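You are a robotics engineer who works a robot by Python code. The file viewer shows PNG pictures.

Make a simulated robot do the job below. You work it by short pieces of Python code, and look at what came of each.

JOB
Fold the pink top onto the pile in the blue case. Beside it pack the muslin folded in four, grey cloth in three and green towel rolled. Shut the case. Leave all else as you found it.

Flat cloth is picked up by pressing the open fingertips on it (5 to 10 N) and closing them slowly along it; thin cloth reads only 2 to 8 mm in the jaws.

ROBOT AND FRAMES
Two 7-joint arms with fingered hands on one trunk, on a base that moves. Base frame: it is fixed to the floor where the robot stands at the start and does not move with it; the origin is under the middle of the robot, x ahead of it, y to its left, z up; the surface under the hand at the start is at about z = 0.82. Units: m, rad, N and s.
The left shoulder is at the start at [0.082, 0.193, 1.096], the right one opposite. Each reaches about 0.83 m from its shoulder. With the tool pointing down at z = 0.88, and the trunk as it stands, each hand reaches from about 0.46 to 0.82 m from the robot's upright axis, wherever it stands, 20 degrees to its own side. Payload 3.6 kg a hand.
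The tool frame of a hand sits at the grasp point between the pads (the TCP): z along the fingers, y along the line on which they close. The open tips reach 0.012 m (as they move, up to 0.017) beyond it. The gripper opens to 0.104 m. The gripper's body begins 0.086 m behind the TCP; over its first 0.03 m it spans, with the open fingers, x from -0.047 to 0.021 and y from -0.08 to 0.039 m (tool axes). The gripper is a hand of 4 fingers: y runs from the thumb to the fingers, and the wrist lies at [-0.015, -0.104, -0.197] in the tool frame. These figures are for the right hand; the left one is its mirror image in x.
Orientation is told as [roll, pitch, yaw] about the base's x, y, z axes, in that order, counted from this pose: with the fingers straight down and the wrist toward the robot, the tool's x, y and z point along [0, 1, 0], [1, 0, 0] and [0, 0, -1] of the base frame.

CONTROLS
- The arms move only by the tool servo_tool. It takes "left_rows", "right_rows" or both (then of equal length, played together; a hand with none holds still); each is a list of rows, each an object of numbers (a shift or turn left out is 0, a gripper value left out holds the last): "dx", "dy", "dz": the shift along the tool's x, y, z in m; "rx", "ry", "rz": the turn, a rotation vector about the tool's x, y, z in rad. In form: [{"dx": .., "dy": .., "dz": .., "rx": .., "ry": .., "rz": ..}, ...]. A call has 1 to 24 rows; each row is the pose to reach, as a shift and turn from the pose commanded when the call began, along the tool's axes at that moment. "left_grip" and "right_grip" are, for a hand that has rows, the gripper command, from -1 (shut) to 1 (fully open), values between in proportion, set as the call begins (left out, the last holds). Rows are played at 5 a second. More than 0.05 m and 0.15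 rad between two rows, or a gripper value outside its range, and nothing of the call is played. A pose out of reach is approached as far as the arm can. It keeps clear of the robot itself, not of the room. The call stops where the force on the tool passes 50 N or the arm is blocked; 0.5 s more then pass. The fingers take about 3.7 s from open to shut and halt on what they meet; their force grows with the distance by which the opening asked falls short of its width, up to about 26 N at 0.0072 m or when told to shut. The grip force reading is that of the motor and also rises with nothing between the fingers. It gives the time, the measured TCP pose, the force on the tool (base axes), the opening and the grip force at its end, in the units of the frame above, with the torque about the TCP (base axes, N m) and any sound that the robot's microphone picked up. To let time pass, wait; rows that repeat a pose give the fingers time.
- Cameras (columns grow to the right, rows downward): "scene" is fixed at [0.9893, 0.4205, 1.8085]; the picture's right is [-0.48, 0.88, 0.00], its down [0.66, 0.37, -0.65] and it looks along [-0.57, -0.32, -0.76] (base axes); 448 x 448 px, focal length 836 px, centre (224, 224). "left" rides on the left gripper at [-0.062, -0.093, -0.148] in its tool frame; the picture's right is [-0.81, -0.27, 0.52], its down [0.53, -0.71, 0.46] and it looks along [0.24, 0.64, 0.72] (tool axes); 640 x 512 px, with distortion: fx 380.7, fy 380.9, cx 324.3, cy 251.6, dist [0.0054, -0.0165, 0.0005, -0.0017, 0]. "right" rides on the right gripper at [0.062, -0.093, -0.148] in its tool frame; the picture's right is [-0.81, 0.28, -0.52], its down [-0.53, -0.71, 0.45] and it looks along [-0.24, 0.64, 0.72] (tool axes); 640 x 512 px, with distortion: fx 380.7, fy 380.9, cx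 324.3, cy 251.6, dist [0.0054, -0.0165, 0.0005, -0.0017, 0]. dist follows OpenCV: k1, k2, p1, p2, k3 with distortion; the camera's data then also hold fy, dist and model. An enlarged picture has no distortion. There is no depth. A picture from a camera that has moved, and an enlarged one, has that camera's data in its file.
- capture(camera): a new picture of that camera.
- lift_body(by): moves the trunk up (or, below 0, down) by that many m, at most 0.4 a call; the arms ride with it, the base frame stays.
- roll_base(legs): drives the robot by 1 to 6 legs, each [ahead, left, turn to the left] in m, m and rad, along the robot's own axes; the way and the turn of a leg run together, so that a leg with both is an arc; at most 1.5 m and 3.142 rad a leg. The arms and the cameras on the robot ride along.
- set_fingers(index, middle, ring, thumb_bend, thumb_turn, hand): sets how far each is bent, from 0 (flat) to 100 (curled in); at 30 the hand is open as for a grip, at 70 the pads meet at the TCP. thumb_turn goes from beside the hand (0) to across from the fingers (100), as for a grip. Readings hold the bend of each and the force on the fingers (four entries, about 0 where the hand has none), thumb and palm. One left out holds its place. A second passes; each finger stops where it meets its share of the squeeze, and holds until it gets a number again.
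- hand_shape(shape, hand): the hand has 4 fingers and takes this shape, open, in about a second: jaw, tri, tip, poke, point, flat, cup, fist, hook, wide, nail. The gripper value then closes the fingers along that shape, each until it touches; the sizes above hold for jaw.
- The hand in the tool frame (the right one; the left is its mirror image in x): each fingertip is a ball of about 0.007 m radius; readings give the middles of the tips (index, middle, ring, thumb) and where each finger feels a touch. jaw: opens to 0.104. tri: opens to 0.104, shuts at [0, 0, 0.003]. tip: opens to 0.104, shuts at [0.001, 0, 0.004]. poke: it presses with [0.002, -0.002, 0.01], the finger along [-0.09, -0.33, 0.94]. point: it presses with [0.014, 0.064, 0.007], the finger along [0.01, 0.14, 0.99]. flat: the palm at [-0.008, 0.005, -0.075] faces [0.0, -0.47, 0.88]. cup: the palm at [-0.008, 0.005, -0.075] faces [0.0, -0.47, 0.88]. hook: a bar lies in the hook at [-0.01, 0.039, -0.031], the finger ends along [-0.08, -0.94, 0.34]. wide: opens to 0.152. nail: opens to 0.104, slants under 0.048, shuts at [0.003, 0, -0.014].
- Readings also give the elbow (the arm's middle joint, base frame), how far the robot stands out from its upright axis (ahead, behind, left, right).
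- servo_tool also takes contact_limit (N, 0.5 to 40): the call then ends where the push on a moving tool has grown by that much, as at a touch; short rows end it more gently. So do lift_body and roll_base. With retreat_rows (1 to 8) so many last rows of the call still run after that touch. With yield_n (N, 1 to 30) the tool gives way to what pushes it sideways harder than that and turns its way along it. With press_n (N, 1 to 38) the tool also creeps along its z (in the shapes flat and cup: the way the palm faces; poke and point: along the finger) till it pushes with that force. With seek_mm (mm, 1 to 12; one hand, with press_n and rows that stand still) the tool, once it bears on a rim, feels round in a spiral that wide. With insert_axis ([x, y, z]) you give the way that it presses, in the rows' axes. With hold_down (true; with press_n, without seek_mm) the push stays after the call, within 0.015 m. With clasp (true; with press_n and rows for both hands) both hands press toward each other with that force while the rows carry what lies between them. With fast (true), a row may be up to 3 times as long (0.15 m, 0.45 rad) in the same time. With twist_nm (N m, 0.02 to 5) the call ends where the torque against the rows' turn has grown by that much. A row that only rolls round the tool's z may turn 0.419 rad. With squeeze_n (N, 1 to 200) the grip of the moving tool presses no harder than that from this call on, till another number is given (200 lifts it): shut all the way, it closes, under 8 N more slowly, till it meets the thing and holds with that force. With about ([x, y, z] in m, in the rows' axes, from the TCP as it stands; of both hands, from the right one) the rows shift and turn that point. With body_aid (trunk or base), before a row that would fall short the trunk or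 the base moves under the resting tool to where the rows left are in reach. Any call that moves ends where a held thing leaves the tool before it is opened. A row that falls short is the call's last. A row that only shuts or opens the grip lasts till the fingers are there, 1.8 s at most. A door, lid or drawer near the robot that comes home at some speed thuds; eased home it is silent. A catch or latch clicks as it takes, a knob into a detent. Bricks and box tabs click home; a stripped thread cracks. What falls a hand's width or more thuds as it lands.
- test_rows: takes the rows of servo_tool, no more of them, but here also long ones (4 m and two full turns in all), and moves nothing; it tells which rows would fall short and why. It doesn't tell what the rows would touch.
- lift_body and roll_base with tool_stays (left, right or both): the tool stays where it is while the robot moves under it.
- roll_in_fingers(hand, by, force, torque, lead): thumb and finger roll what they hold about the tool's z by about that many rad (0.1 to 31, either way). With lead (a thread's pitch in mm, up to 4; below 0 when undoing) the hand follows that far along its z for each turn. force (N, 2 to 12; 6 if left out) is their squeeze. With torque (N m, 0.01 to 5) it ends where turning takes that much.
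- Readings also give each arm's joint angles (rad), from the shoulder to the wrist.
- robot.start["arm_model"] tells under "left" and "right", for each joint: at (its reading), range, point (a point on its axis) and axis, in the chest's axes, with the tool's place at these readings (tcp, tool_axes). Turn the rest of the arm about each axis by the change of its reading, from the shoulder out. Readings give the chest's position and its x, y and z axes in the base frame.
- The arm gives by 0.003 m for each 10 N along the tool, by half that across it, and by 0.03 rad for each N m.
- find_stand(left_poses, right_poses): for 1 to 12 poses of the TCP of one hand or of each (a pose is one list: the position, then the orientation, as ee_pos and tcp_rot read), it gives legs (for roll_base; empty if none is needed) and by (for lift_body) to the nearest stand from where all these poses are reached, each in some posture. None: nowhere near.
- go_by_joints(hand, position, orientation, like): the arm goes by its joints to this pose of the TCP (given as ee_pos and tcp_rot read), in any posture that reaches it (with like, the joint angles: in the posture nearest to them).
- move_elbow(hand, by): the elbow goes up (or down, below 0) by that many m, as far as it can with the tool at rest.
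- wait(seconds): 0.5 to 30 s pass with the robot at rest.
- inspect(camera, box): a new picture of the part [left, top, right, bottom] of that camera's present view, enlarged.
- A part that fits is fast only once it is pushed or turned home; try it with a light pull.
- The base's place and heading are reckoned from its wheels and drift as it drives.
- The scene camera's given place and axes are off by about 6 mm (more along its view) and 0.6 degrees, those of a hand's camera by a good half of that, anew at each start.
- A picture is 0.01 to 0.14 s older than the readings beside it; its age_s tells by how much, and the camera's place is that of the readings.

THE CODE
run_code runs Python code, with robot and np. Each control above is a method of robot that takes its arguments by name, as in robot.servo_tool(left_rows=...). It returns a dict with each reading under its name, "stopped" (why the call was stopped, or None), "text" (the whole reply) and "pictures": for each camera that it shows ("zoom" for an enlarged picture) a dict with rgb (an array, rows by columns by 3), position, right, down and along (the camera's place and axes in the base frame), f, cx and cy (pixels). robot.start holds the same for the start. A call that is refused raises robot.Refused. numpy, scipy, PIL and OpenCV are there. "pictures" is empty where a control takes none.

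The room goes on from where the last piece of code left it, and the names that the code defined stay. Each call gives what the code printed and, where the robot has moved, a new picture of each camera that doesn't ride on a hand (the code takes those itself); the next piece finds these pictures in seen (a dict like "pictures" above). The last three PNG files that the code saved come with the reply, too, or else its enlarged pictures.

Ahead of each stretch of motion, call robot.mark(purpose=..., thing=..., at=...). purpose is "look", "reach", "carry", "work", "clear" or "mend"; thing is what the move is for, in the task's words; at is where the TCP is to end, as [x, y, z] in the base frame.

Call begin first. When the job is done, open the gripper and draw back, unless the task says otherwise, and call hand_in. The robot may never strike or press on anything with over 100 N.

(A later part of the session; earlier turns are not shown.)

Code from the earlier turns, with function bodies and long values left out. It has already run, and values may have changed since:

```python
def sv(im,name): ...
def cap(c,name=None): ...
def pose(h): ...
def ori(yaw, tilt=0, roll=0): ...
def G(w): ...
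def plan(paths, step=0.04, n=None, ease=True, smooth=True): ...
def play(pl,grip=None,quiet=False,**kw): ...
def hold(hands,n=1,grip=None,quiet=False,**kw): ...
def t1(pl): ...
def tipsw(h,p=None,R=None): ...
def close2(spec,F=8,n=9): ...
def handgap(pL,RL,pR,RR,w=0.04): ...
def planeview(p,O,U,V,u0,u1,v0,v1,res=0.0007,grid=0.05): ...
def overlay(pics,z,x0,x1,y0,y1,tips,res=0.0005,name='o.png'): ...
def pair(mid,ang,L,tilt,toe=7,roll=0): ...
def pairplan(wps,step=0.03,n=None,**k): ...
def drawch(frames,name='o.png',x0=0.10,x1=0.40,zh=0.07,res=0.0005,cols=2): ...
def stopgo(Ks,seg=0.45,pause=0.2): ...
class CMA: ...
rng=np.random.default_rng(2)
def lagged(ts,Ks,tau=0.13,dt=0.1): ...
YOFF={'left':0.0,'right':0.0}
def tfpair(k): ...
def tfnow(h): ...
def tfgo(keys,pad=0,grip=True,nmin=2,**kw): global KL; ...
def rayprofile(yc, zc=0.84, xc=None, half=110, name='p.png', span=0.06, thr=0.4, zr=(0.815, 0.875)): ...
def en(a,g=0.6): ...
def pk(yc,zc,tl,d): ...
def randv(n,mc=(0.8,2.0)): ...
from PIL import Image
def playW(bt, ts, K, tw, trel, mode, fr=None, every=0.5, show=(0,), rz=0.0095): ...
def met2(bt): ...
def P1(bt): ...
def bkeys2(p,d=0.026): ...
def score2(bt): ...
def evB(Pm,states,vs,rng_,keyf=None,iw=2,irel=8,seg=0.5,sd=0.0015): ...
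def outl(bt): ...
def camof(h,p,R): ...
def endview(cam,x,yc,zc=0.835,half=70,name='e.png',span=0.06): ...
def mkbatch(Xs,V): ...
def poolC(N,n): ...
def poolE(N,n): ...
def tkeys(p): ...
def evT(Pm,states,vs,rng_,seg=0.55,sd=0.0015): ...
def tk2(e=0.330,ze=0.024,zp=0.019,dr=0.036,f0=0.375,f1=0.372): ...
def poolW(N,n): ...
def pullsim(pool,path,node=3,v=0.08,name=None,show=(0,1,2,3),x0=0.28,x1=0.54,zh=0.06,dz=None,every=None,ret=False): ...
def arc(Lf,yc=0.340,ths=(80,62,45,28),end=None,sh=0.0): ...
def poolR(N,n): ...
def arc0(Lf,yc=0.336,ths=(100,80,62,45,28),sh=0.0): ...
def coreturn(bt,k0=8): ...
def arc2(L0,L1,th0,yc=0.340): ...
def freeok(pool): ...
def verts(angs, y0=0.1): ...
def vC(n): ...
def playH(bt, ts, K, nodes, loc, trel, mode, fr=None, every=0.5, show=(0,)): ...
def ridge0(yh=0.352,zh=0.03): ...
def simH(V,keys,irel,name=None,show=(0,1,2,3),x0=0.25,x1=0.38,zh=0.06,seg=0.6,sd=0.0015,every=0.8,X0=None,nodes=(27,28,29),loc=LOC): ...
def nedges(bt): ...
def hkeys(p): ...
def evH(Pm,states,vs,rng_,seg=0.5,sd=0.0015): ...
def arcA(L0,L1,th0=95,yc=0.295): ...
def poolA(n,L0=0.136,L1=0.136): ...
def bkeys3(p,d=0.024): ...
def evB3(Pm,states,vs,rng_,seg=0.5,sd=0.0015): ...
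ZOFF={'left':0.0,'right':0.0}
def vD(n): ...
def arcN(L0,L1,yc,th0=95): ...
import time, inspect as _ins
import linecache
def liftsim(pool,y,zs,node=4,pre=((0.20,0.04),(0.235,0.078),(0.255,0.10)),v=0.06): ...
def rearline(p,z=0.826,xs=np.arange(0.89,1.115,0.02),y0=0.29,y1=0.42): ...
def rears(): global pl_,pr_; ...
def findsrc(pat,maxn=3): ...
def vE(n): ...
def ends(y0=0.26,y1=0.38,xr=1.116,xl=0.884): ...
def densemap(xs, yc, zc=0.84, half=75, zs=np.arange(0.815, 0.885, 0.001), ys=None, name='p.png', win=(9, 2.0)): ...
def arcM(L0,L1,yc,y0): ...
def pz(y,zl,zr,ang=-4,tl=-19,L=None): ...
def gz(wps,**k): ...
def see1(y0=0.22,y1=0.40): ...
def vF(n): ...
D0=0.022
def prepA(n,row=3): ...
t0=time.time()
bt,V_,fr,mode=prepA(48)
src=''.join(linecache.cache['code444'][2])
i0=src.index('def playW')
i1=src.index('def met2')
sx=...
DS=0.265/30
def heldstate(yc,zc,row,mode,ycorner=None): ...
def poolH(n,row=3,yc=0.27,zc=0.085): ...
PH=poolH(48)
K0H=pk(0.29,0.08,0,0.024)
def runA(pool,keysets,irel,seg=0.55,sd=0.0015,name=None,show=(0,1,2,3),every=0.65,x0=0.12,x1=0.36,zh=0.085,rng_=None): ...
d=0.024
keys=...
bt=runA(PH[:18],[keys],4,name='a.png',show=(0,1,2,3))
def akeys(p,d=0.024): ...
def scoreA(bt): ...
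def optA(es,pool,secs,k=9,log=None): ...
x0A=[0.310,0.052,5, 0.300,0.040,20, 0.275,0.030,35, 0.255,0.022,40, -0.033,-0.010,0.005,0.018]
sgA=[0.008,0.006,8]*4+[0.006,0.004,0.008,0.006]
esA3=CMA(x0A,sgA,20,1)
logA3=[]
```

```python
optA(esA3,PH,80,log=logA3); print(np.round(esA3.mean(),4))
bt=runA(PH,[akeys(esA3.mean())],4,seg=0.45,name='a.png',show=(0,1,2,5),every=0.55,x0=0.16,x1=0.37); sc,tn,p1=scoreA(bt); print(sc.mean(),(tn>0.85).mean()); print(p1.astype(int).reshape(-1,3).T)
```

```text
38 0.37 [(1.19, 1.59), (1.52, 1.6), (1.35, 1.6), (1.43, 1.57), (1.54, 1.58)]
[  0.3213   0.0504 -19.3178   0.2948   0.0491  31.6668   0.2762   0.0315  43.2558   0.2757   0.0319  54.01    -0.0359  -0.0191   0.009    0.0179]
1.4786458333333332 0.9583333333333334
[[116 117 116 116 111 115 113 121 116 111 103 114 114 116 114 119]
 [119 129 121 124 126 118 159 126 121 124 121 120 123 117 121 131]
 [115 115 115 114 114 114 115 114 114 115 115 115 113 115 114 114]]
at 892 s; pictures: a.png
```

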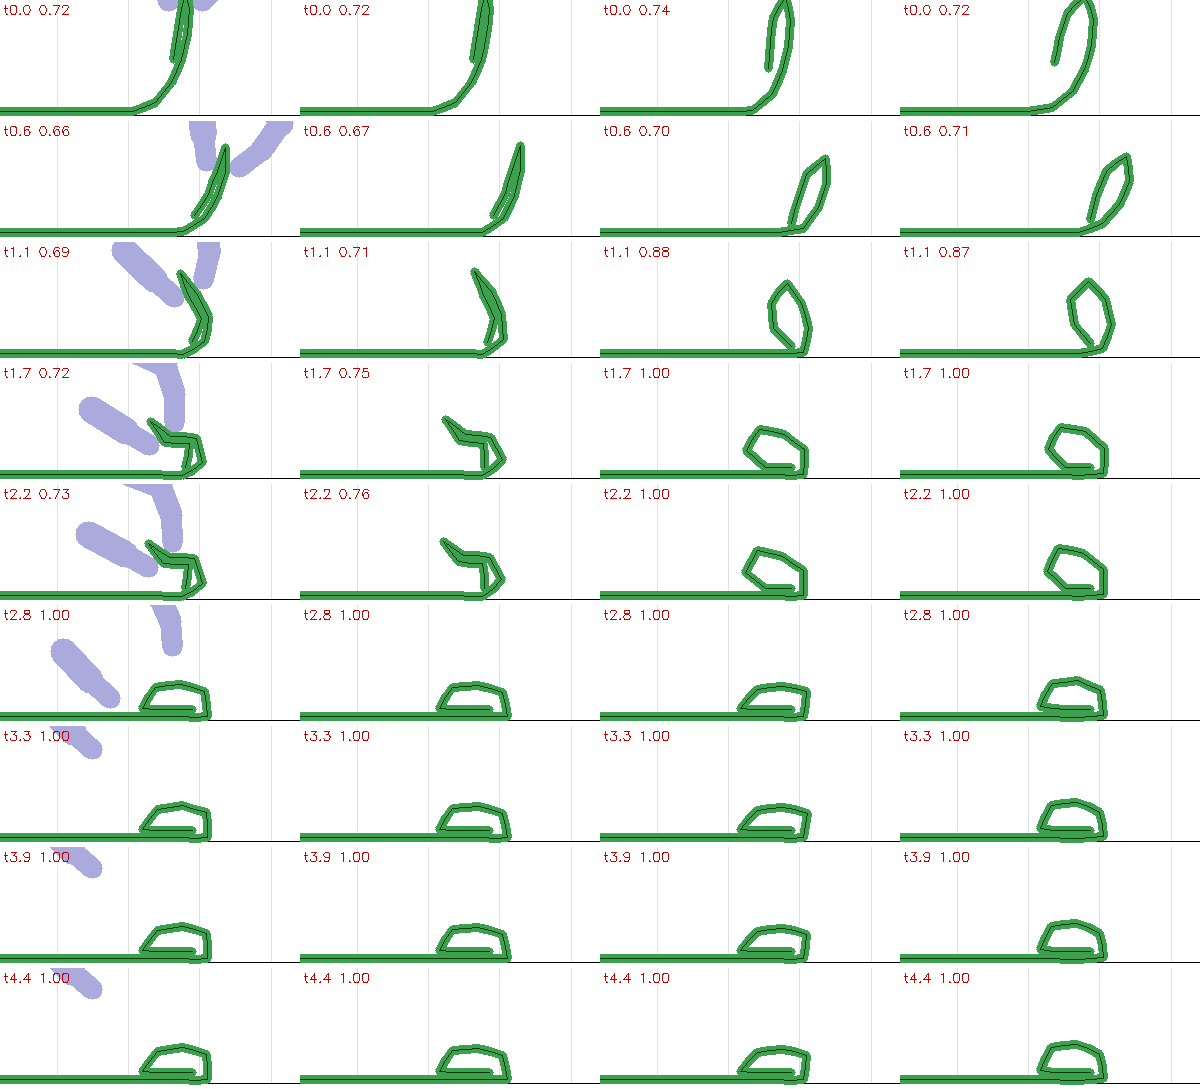

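```python
PH2=poolH(48,row=2)
x0B=[0.325,0.035,0, 0.305,0.028,25, 0.280,0.024,38, 0.262,0.021,42, -0.033,-0.010,0.005,0.018]
esA2=CMA(x0B,sgA,20,2); logA2=[]; optA(esA2,PH2,110,log=logA2); print(np.round(esA2.mean(),4))
bt=runA(PH2,[akeys(esA2.mean())],4,seg=0.45,name='b.png',show=(0,1,2,5),every=0.55,x0=0.16,x1=0.37); sc,tn,p1=scoreA(bt); print(sc.mean(),(tn>0.85).mean()); print(p1.astype(int).reshape(-1,3).T); print(np.round(tn,1).reshape(-1,3).T)
```

```text
24 0.92 [(0.46, 0.94), (1.17, 1.41), (0.97, 1.37), (0.54, 0.94), (0.93, 1.29)]
[ 0.3145  0.0501 19.0745  0.3008  0.0391 32.4155  0.2873  0.0227 27.329   0.2767  0.0054 24.2123 -0.0506 -0.0052 -0.026   0.0139]
1.3901041666666665 0.8541666666666666
[[109 117 107 111 113 109 109 108 112 112 114 107 109 112 108 115]
 [113 107 107 113  83 114 104 136 110 107 110 110 107 113 108 107]
 [113 113 112 113  75 114 114 121 109 108 113 111 115 116 115 113]]
[[1.  1.  1.  1.  1.  1.  1.  1.  1.  1.  1.  1.  1.  1.  1.  1. ]
 [1.  1.  1.  1.  0.5 1.  0.6 0.5 1.  1.  0.5 1.  1.  1.  0.5 1. ]
 [1.  1.  1.  1.  0.5 1.  1.  1.  0.5 1.  1.  1.  1.  1.  1.  1. ]]
at 892 s; pictures: b.png
```

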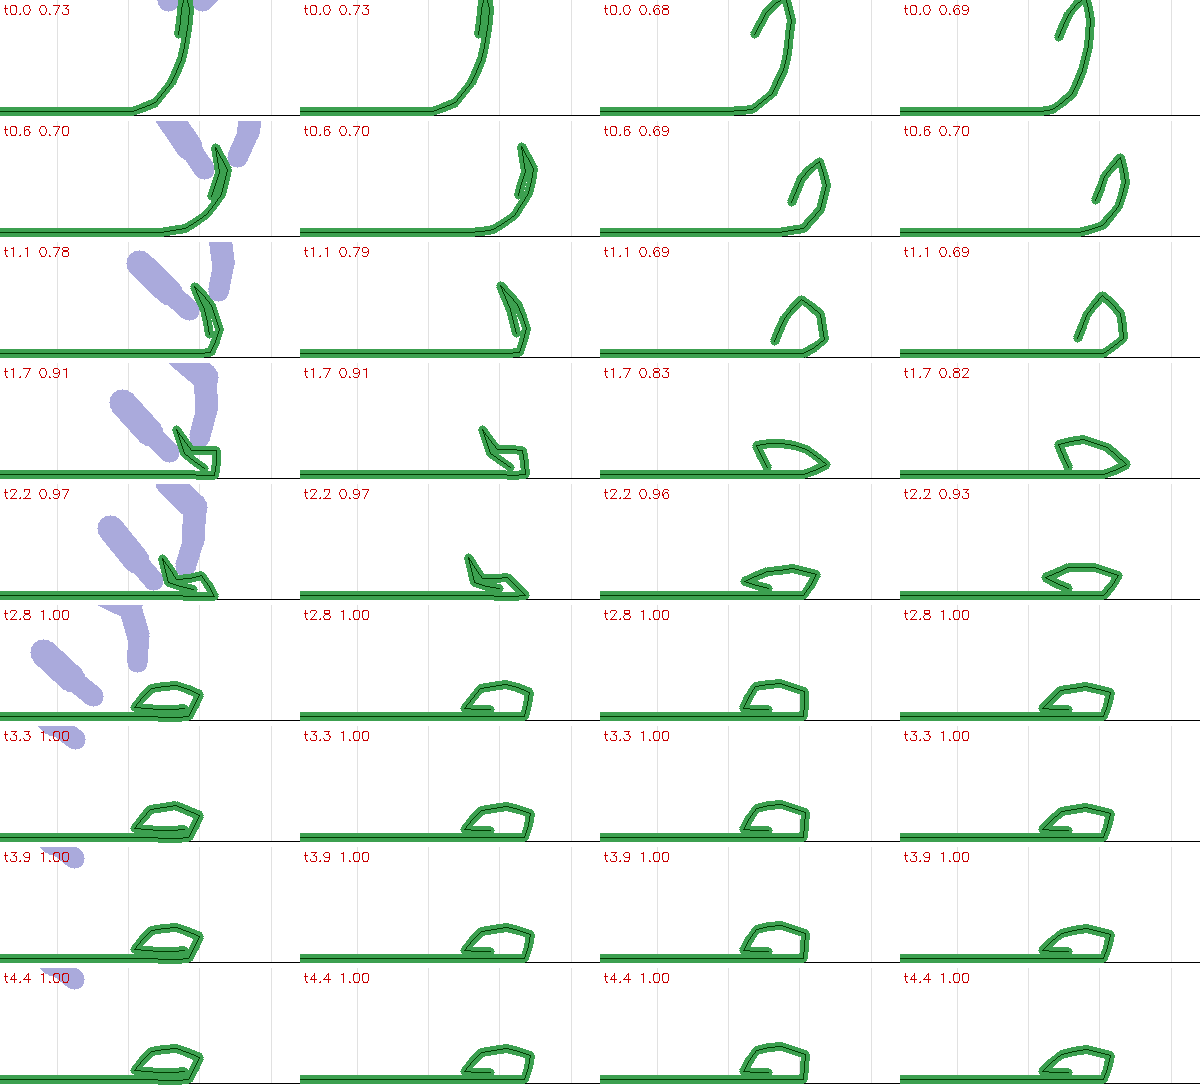

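```python
robot.mark(purpose='mend',thing='green towel',at=[0.918,0.148,0.85])
XR=0.998; LH=0.162
pl=pairplan([([XR,0.235,0.940],-2,LH,-13,9),([XR,0.185,0.890],-1,LH,-6,9),([XR,0.148,0.860],0,LH,-2,9),([XR,0.148,0.843],0,LH,0,9)],step=0.022); tt=t1(pl); print(tt,len(pl['left']))
assert tt==['every row is in reach']
r=play(pl)
pl_=cap('left','l'); pr_=cap('right','r')
overlay([pl_,pr_],0.827,XR-0.16,XR+0.16,0.08,0.40,[tipsw('left'),tipsw('right')],res=0.0005,name='o.png')
```

```text
['every row is in reach'] 11
t=894.8 stop=None
 left pos=[0.9158 0.1472 0.8436] rot=[ 0.2  0.2 80.7] F=[-0.3, 0.2, 1.2] w=0.0004 gf=26.5 ff=[0.0, 0.0, 0.0, 0.1, 0.0, 0.0]
 right pos=[1.0787 0.1482 0.8427] rot=[-0.1 -0.2 99.2] F=[0.1, 0.8, 0.7] w=0.0000 gf=26.6 ff=[0.1, 0.0, 0.0, 0.1, 0.0, 0.0]
at 895 s; pictures: scene, l.png, r.png, o.png
```

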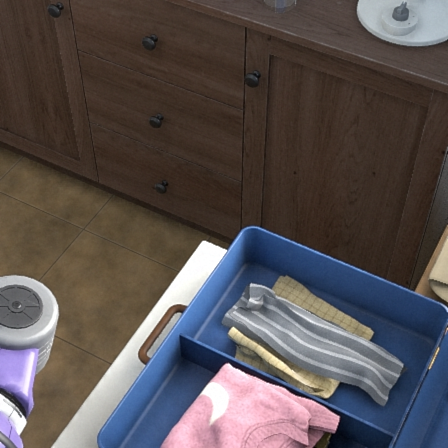

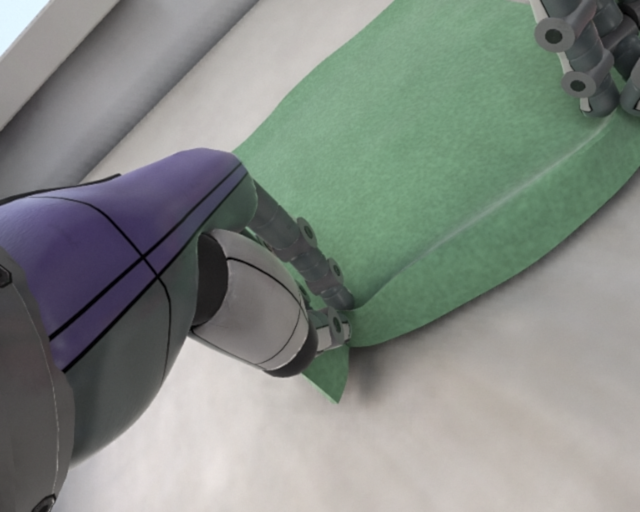

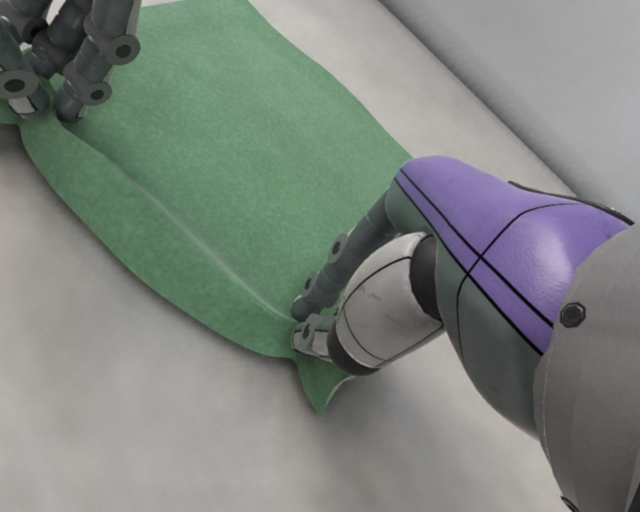

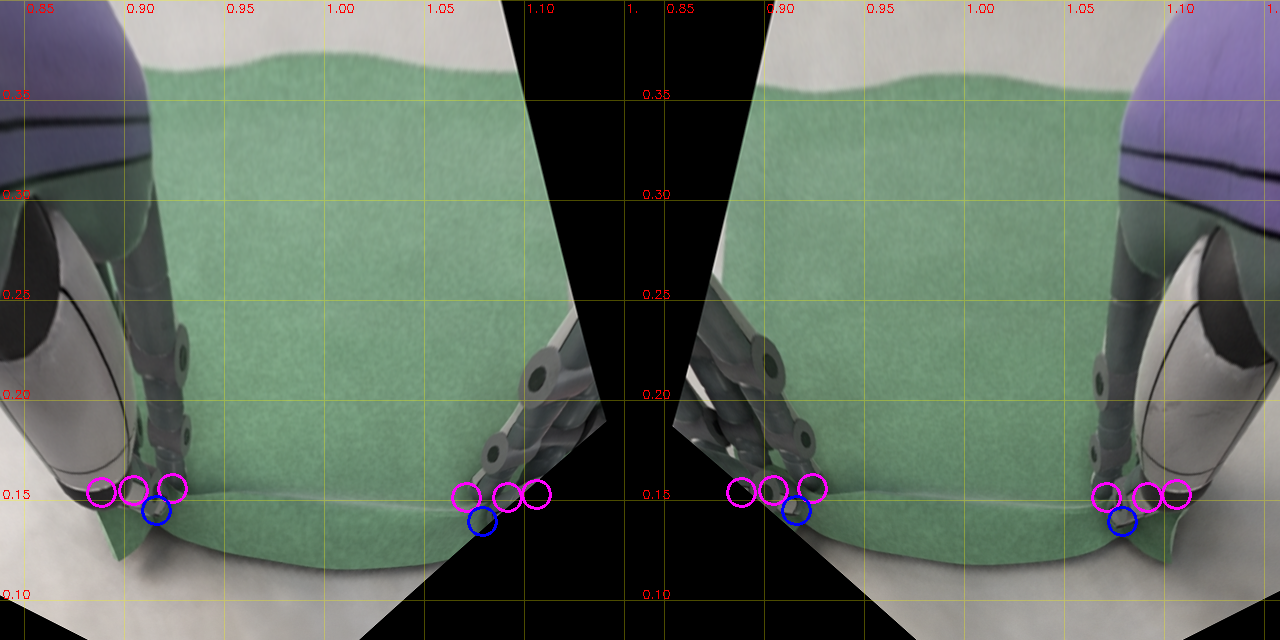

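```python
W_=[([XR,0.148,0.8425],0),([XR,0.148,0.8425],0),([XR,0.148,0.844],0),([XR,0.148,0.847],0),([XR,0.148,0.851],0),([XR,0.150,0.856],0),([XR,0.156,0.860],0),([XR,0.164,0.860],0)]
Pp=[pair(p,0,LH,tl,9) for p,tl in W_]; pl={'left':[q[0] for q in Pp],'right':[q[1] for q in Pp]}; assert t1(pl)==['every row is in reach']
r=play(pl,grip={'left':G(0.031),'right':G(0.031)})
time.sleep(0.5); pl_=cap('left','l'); pr_=cap('right','r')
overlay([pl_,pr_],0.827,XR-0.16,XR+0.16,0.08,0.40,[tipsw('left'),tipsw('right')],res=0.0005,name='o.png'); print(np.round(tipsw('left'),4),np.round(tipsw('right'),4))
```

```text
t=896.9 stop=None
 left pos=[0.9172 0.1643 0.8598] rot=[-0.2 -0.1 81.2] F=[-0.2, 0.3, -0.1] w=0.0326 gf=0.2 ff=[0.1, 0.1, 0.1, 0.0, 0.1, 0.1]
 right pos=[1.0791 0.1648 0.8599] rot=[ 0.   0.  99.2] F=[0.3, 0.8, 0.5] w=0.0301 gf=0.0 ff=[0.0, 0.0, 0.0, 0.0, 0.0, 0.1]
[[0.9273 0.1854 0.856 ]
 [0.9098 0.1884 0.8559]
 [0.893  0.1913 0.8589]
 [0.9137 0.1403 0.857 ]] [[1.0693 0.1861 0.8559]
 [1.0856 0.189  0.8561]
 [1.104  0.1914 0.8602]
 [1.0827 0.1416 0.8572]]
at 897 s; pictures: scene, l.png, r.png, o.png
```

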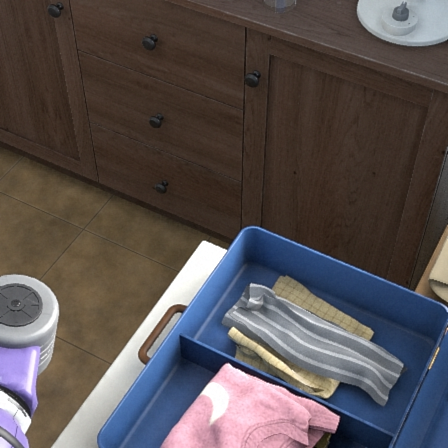

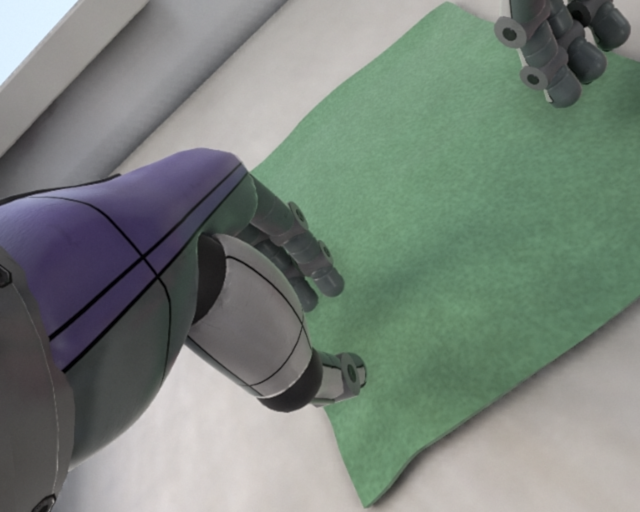

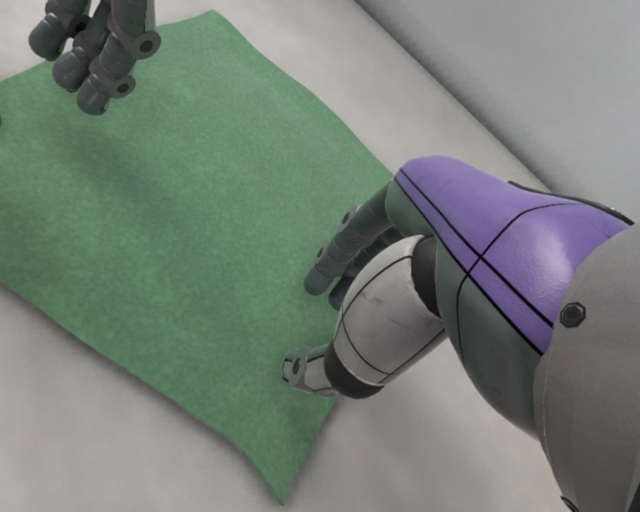

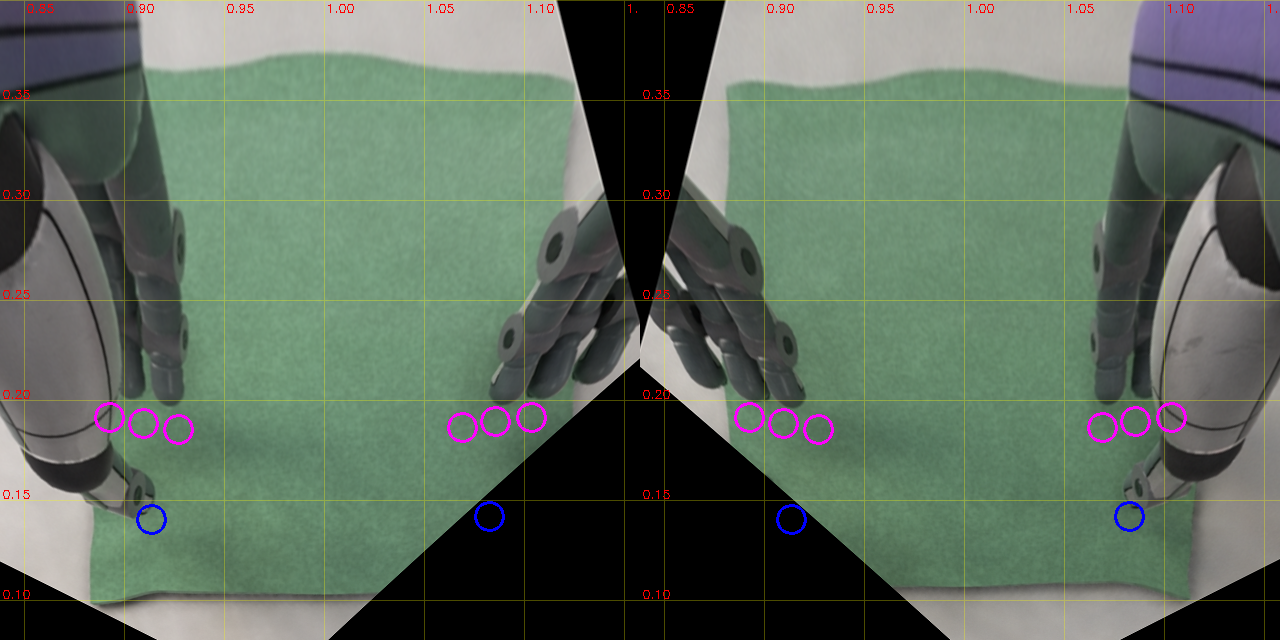

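```python
robot.mark(purpose='reach',thing='green towel',at=[0.918,0.157,0.835])
a=(np.array([0.919,0.1575,0.8375]),ori(81,0)); b=(np.array([1.081,0.160,0.850]),ori(100.5,0)); p0L=pose('left')[0]; p0R=pose('right')[0]
pl={'left':[(a[0]+[0,0.002,0.015],a[1]),(a[0]+[0,0,0.008],a[1]),(a[0]+[0,0,0.003],a[1]),a,(a[0]-[0,0,0.002],a[1])],'right':[(p0R+(b[0]-p0R)*f,b[1]) for f in (0.3,0.6,0.85,1,1)]}
assert t1(pl)==['every row is in reach']
r=play(pl)
r=hold(['left'],n=4,press_n=8,quiet=True)
r=close2({'left':0.0},F=8,n=9); print(np.round(tipsw('left'),4))
pl_=cap('left','l'); pr_=cap('right','r'); sv(np.hstack([en(pl_['rgb'],0.8),en(pr_['rgb'],0.8)]),'raw.png')
overlay([pl_,pr_],0.827,XR-0.16,XR+0.16,0.08,0.26,[tipsw('left'),tipsw('right')],res=0.0005,name='o.png')
```

```text
t=898.2 stop=None
 left pos=[0.9195 0.1574 0.8355] rot=[ 0.2  0.2 81.2] F=[0.1, 0.2, 1.6] w=0.0326 gf=0.0 ff=[0.0, 0.0, 0.0, 0.0, 0.1, 0.0]
 right pos=[1.0809 0.1596 0.8496] rot=[  0.   -0.1 100.2] F=[0.1, 1.1, 0.3] w=0.0301 gf=0.1 ff=[0.1, 0.0, 0.1, 0.0, 0.0, 0.0]
t=902.6 stop=None
 left pos=[0.919  0.158  0.8347] rot=[ 0.3 -0.1 81.2] F=[-2.4, 0.1, 7.8] w=0.0000 gf=25.9 ff=[0.0, 0.0, 0.0, 0.1, 0.0, 0.0]
[[0.9262 0.1615 0.8296]
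 [0.91   0.1632 0.8307]
 [0.8911 0.1629 0.8347]
 [0.9187 0.1475 0.8311]]
at 903 s; pictures: scene, r.png, raw.png, o.png
```

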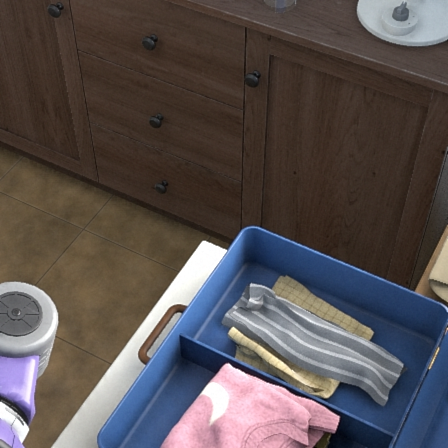

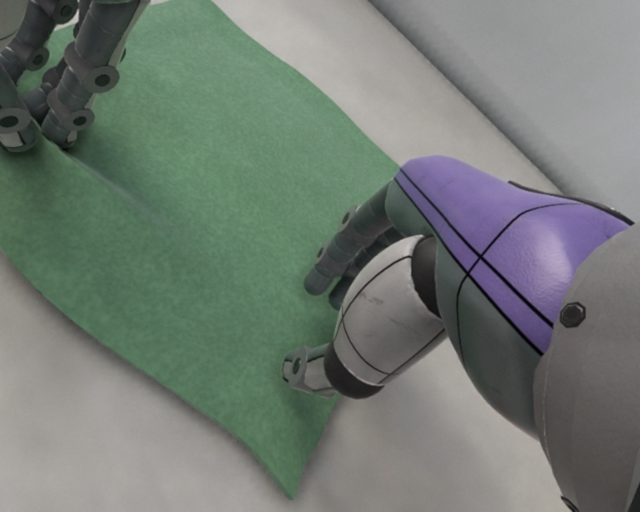

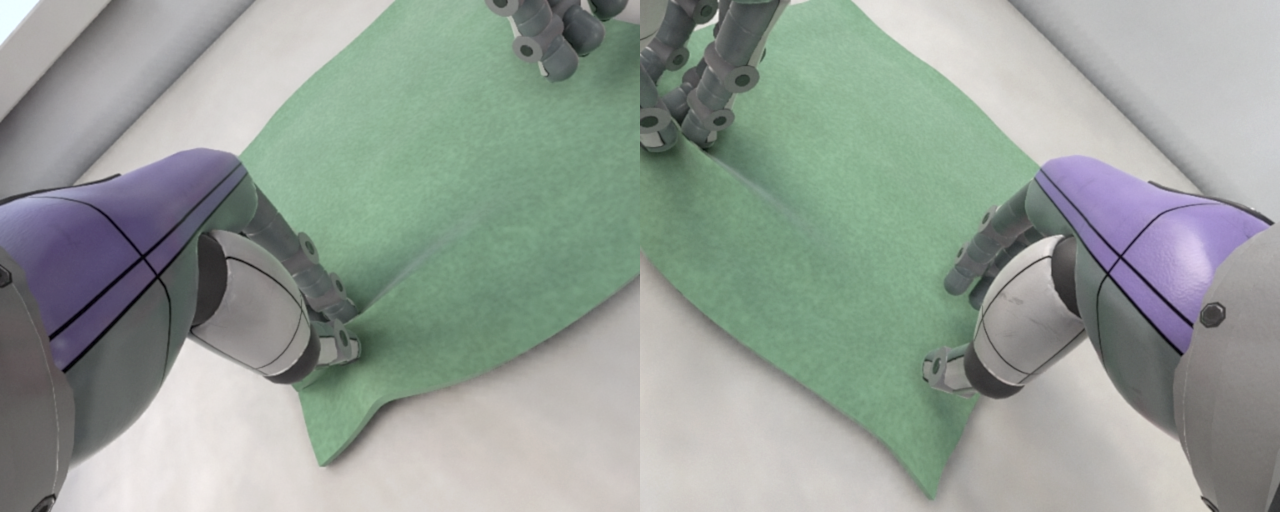

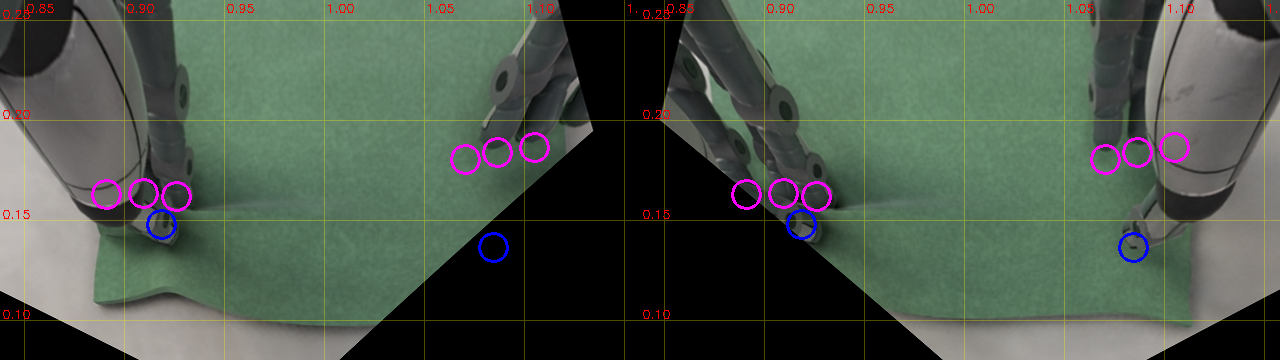

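```python
robot.mark(purpose='reach',thing='green towel',at=[1.081,0.154,0.835])
a0,Ra=pose('left'); b=(np.array([1.0805,0.1545,0.8375]),ori(100.5,0))
pl={'left':[(a0+[0,0.0005*i,0.004*i],Ra) for i in range(1,5)],'right':[(b[0]+[0,0.002,0.008],b[1]),(b[0]+[0,0,0.004],b[1]),b,(b[0]-[0,0,0.002],b[1])]}
assert t1(pl)==['every row is in reach']
r=play(pl)
pr_=cap('right','r'); overlay([pr_],0.827,XR-0.05,XR+0.15,0.08,0.22,[tipsw('right')],res=0.0003,name='o.png')
r=hold(['right'],n=4,press_n=8,quiet=True)
r=close2({'right':0.0},F=8,n=9); print(np.round(tipsw('right'),4))
pl_=cap('left','l'); pr_=cap('right','r'); sv(np.hstack([en(pl_['rgb'],0.8),en(pr_['rgb'],0.8)]),'raw.png'); sv(np.array(Image.open('o.png')),'o1.png')
overlay([pl_,pr_],0.827,XR-0.16,XR+0.16,0.08,0.26,[tipsw('left'),tipsw('right')],res=0.0005,name='o2.png')
```

```text
t=903.8 stop=None
 left pos=[0.9195 0.1594 0.8464] rot=[ 0.2  0.2 81.2] F=[-0.3, -0.1, 0.0] w=0.0000 gf=26.0 ff=[0.0, 0.1, 0.0, 0.0, 0.0, 0.1]
 right pos=[1.0804 0.155  0.8356] rot=[  0.5   0.  100.7] F=[0.3, 0.8, 1.4] w=0.0301 gf=0.1 ff=[0.0, 0.0, 0.0, 0.0, 0.0, 0.0]
  !! left off by 0.004
t=908.6 stop=None
 right pos=[1.0797 0.1553 0.8342] rot=[  0.3  -0.1 100.8] F=[-0.6, -1.0, 8.1] w=0.0000 gf=26.0 ff=[0.0, 0.0, 0.1, 0.0, 0.0, 0.1]
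[[1.0725 0.1591 0.8292]
 [1.0917 0.1604 0.8299]
 [1.1068 0.1593 0.8337]
 [1.0818 0.1459 0.8316]]
at 909 s; pictures: scene, raw.png, o1.png, o2.png
```

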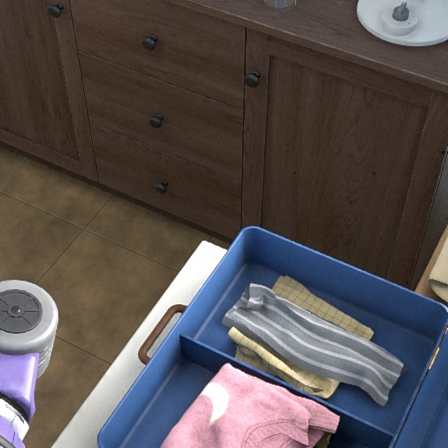

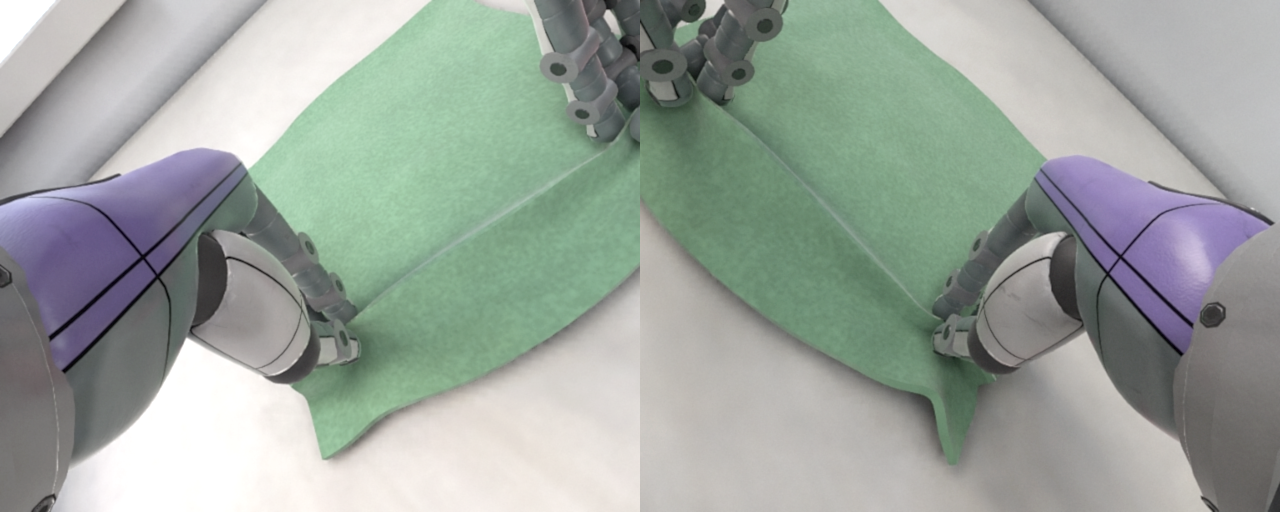

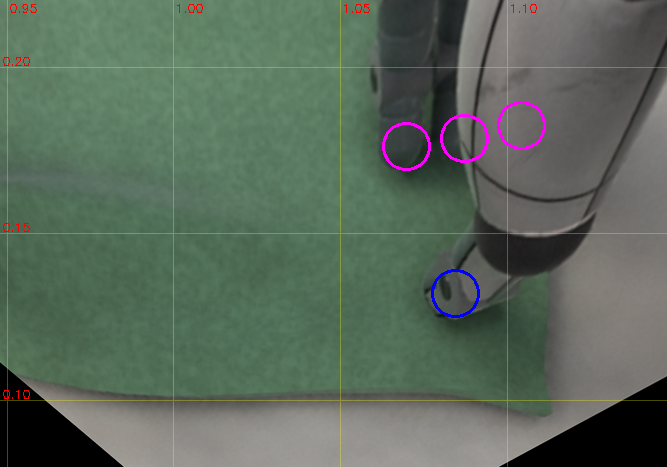

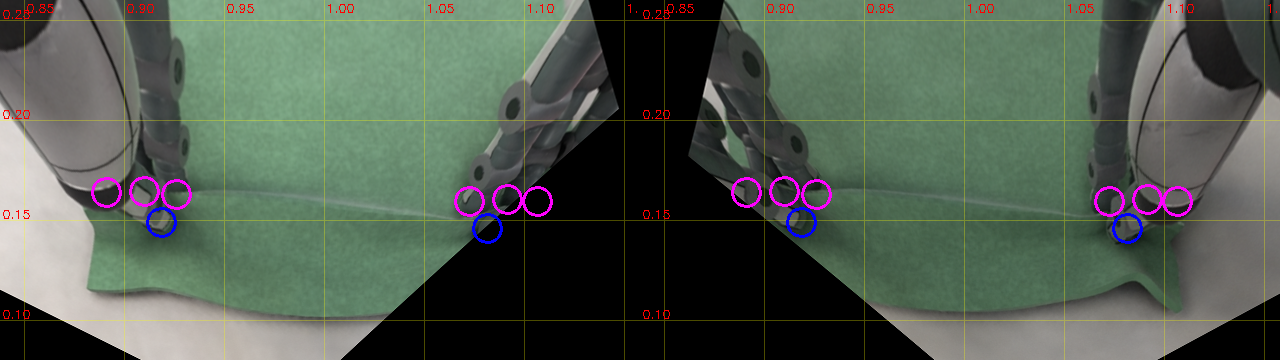

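```python
robot.mark(purpose='work',thing='green towel',at=[0.919,0.29,0.85])
XR=0.9995; LH=0.1615; TOE=9.5
A1=pair([XR,0.160,0.872],0,LH,1,TOE); A2=pair([XR,0.160,0.91],0,LH,2,TOE)
pl=plan({'left':[A1[0],A2[0]],'right':[A1[1],A2[1]]},step=0.022); assert t1(pl)==['every row is in reach']; print(handgap(*A1[0],*A1[1]))
r=play(pl)
pl_=cap('left','l'); pr_=cap('right','r'); sv(np.hstack([en(pl_['rgb'],0.8),en(pr_['rgb'],0.8)]),'raw0.png')
if r['left_gripper_force']>15 and r['right_gripper_force']>15 and abs(r['left_force'][0])<5 and not r['stopped']:
    pl=pairplan([([XR,0.148,0.985],0,LH,5,TOE),([XR,0.132,1.043],0,LH,6,TOE)],step=0.026); assert t1(pl)==['every row is in reach']
    r=play(pl)
time.sleep(1.5)
pl_=cap('left','l'); pr_=cap('right','r'); sv(np.hstack([en(pl_['rgb'],0.8),en(pr_['rgb'],0.8)]),'raw.png')
sv(np.hstack([planeview(p,np.array([XR,0.125,0.0]),[1,0,0],[0,0,1],-0.15,0.15,0.78,1.07,res=0.0006,grid=0.05) for p in (pl_,pr_)]),'o.png')
```

```text
0.027
t=910.0 stop=None
 left pos=[0.9187 0.1605 0.9106] rot=[ 0.6 -2.1 80.2] F=[-0.6, 0.3, -0.1] w=0.0000 gf=26.2 ff=[0.0, 0.1, 0.0, 0.0, 0.1, 0.0]
 right pos=[1.0812 0.1595 0.9056] rot=[-0.2 -1.6 99.5] F=[0.0, 0.8, 0.1] w=0.0000 gf=26.4 ff=[0.1, 0.0, 0.0, 0.0, 0.1, 0.0]
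  !! right off by 0.005
t=912.7 stop=None
 left pos=[0.919  0.1318 1.0426] rot=[ 0.8 -5.7 80.5] F=[-0.4, 0.2, 0.1] w=0.0000 gf=25.6 ff=[0.0, 0.1, 0.1, 0.0, 0.1, 0.1]
 right pos=[1.08   0.1317 1.0433] rot=[-1.4 -6.  99.6] F=[-0.1, 0.8, 0.3] w=0.0000 gf=26.1 ff=[0.0, 0.1, 0.1, 0.0, 0.1, 0.0]
at 914 s; pictures: scene, r.png, raw.png, o.png
```

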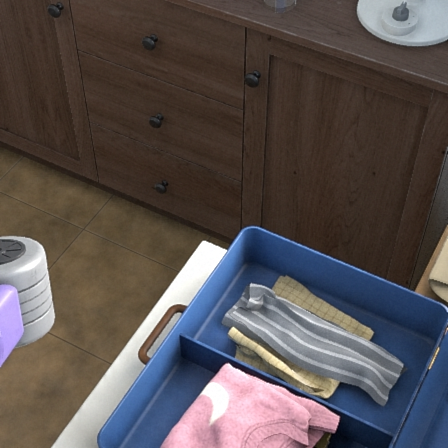

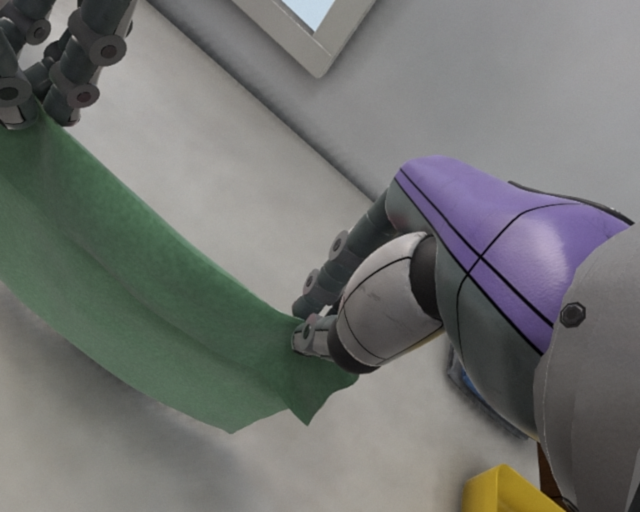

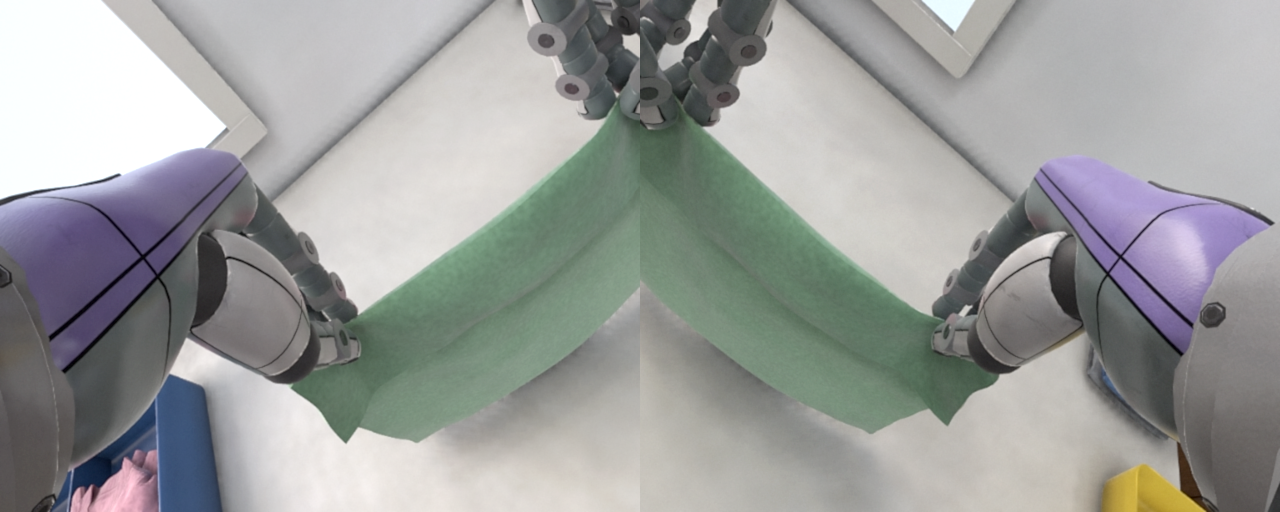

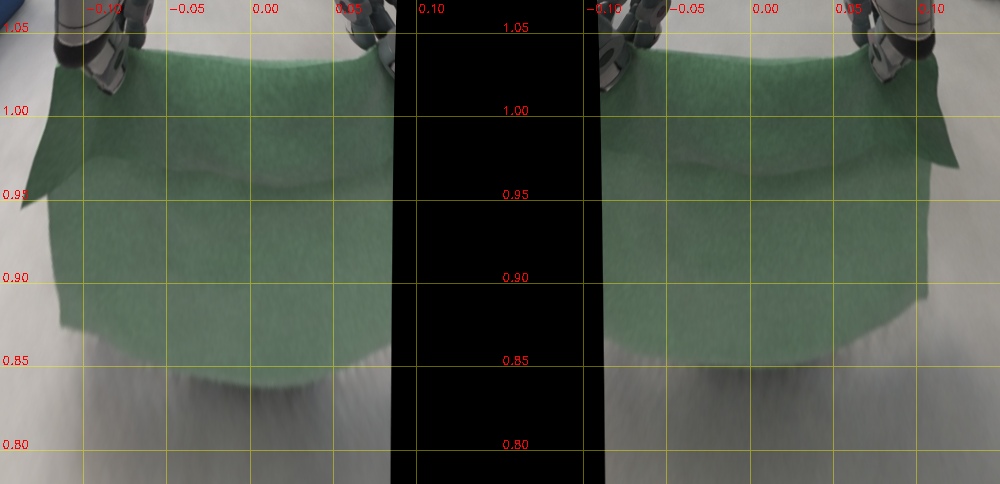

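```python
pl=pairplan([([XR,0.114,1.028],0,LH,6,TOE),([XR,0.150,0.990],0,LH,6,TOE),([XR,0.228,0.930],0,LH,3,TOE),([XR,0.285,0.898],0,LH,0,TOE)],step=0.024); assert t1(pl)==['every row is in reach']; print(len(pl['left']))
r=play(pl); time.sleep(0.5)
pl_=cap('left','l'); pr_=cap('right','r'); sv(np.hstack([en(pl_['rgb'],0.8),en(pr_['rgb'],0.8)]),'raw.png')
overlay([pl_,pr_],0.827,XR-0.16,XR+0.16,0.10,0.36,[],res=0.0005,name='o.png')
pts=rayprofile(0.275,0.86,1.0,half=130,span=0.08,name='p.png',thr=0.45)
```

```text
11
t=917.1 stop=None
 left pos=[0.9182 0.2859 0.8988] rot=[ 0.   0.  80.4] F=[-0.1, 0.0, 0.2] w=0.0000 gf=26.3 ff=[0.1, 0.1, 0.0, 0.0, 0.0, 0.0]
 right pos=[1.0797 0.2852 0.8979] rot=[ 0.2  0.3 99.4] F=[0.0, 1.2, 0.1] w=0.0000 gf=26.0 ff=[0.1, 0.1, 0.0, 0.1, 0.1, 0.1]
at 917 s; pictures: scene, raw.png, o.png, p.png
```

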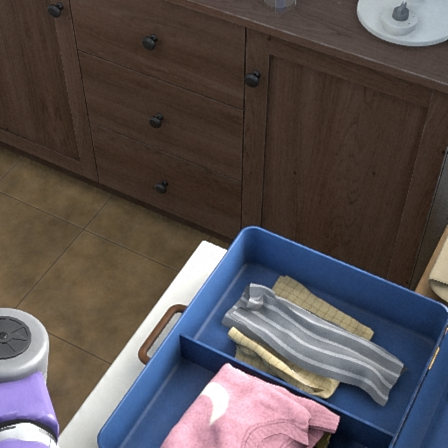

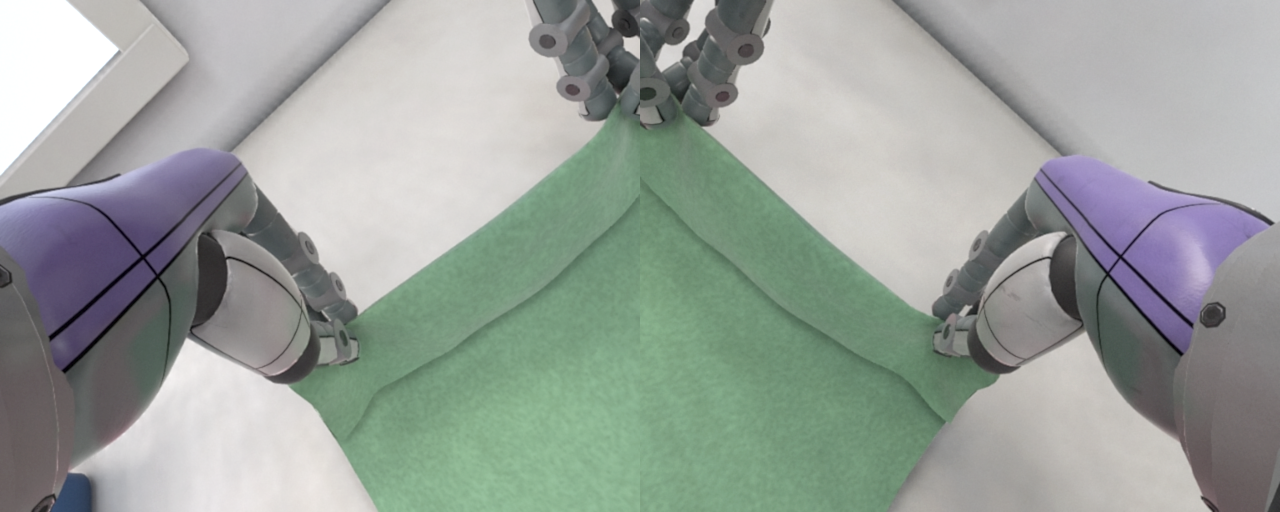

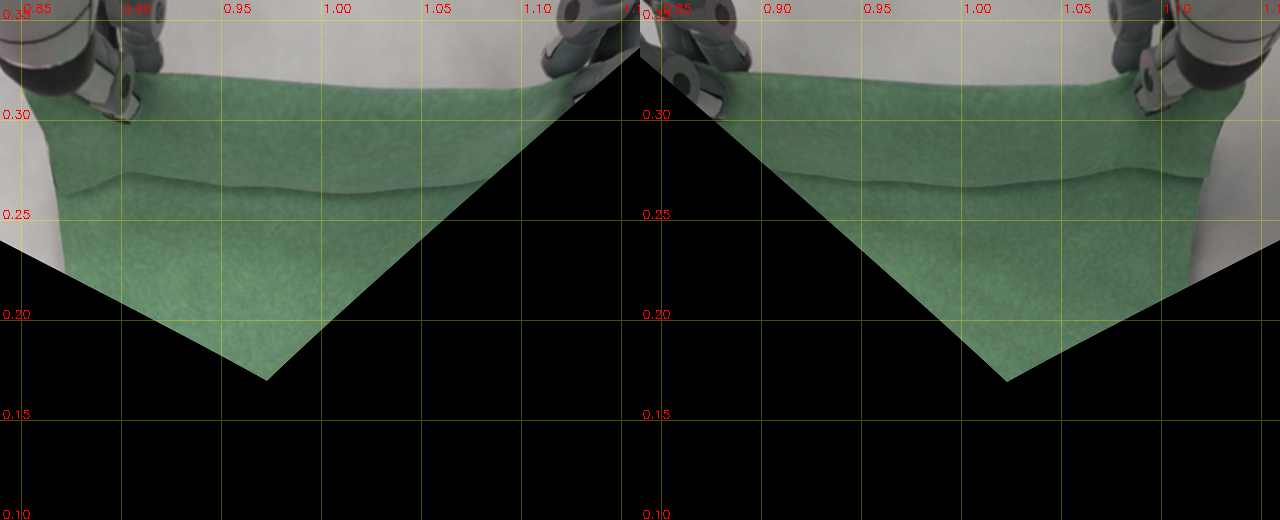

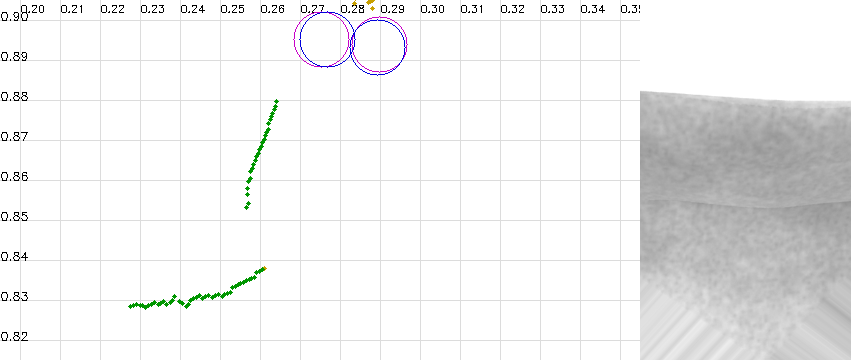

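```python
ANG=0; LR=LH; KL=pk(0.285,0.0725,0,0.0152); print(YOFF,ZOFF,np.round(tfnow('left'),4),np.round(tfnow('right'),4),[np.round(v[0],4) for v in tfpair(KL)[0].values()])
r=tfgo([pk(0.306,0.060,-6,0.0152),pk(0.316,0.050,-9,0.0152)],grip=False,pad=0)
time.sleep(0.5)
pl_=cap('left','l'); pr_=cap('right','r'); sv(np.hstack([en(pl_['rgb'],0.8),en(pr_['rgb'],0.8)]),'raw.png')
overlay([pl_,pr_],0.830,XR-0.16,XR+0.16,0.22,0.37,[],res=0.0005,name='o.png')
pts=rayprofile(0.30,0.85,1.0,half=130,span=0.06,name='p.png',thr=0.45)
```

```text
{'left': 0.0, 'right': 0.0} {'left': 0.0, 'right': 0.0} [0.2754 0.0735 0.2898 0.0722] [0.2769 0.0735 0.2894 0.0713] [array([0.9188, 0.285 , 0.8979]), array([1.0803, 0.285 , 0.8979])]
t=918.8 stop=None
  left [0.3056 0.0506 0.3198 0.0481] tilt -5 F [-0.4, -0.2, -0.1] w 0.0000 gf 26.2
  right [0.3081 0.0524 0.3205 0.0491] tilt -5 F [0.2, 0.5, 1.0] w 0.0000 gf 25.7
at 919 s; pictures: scene, raw.png, o.png, p.png
```

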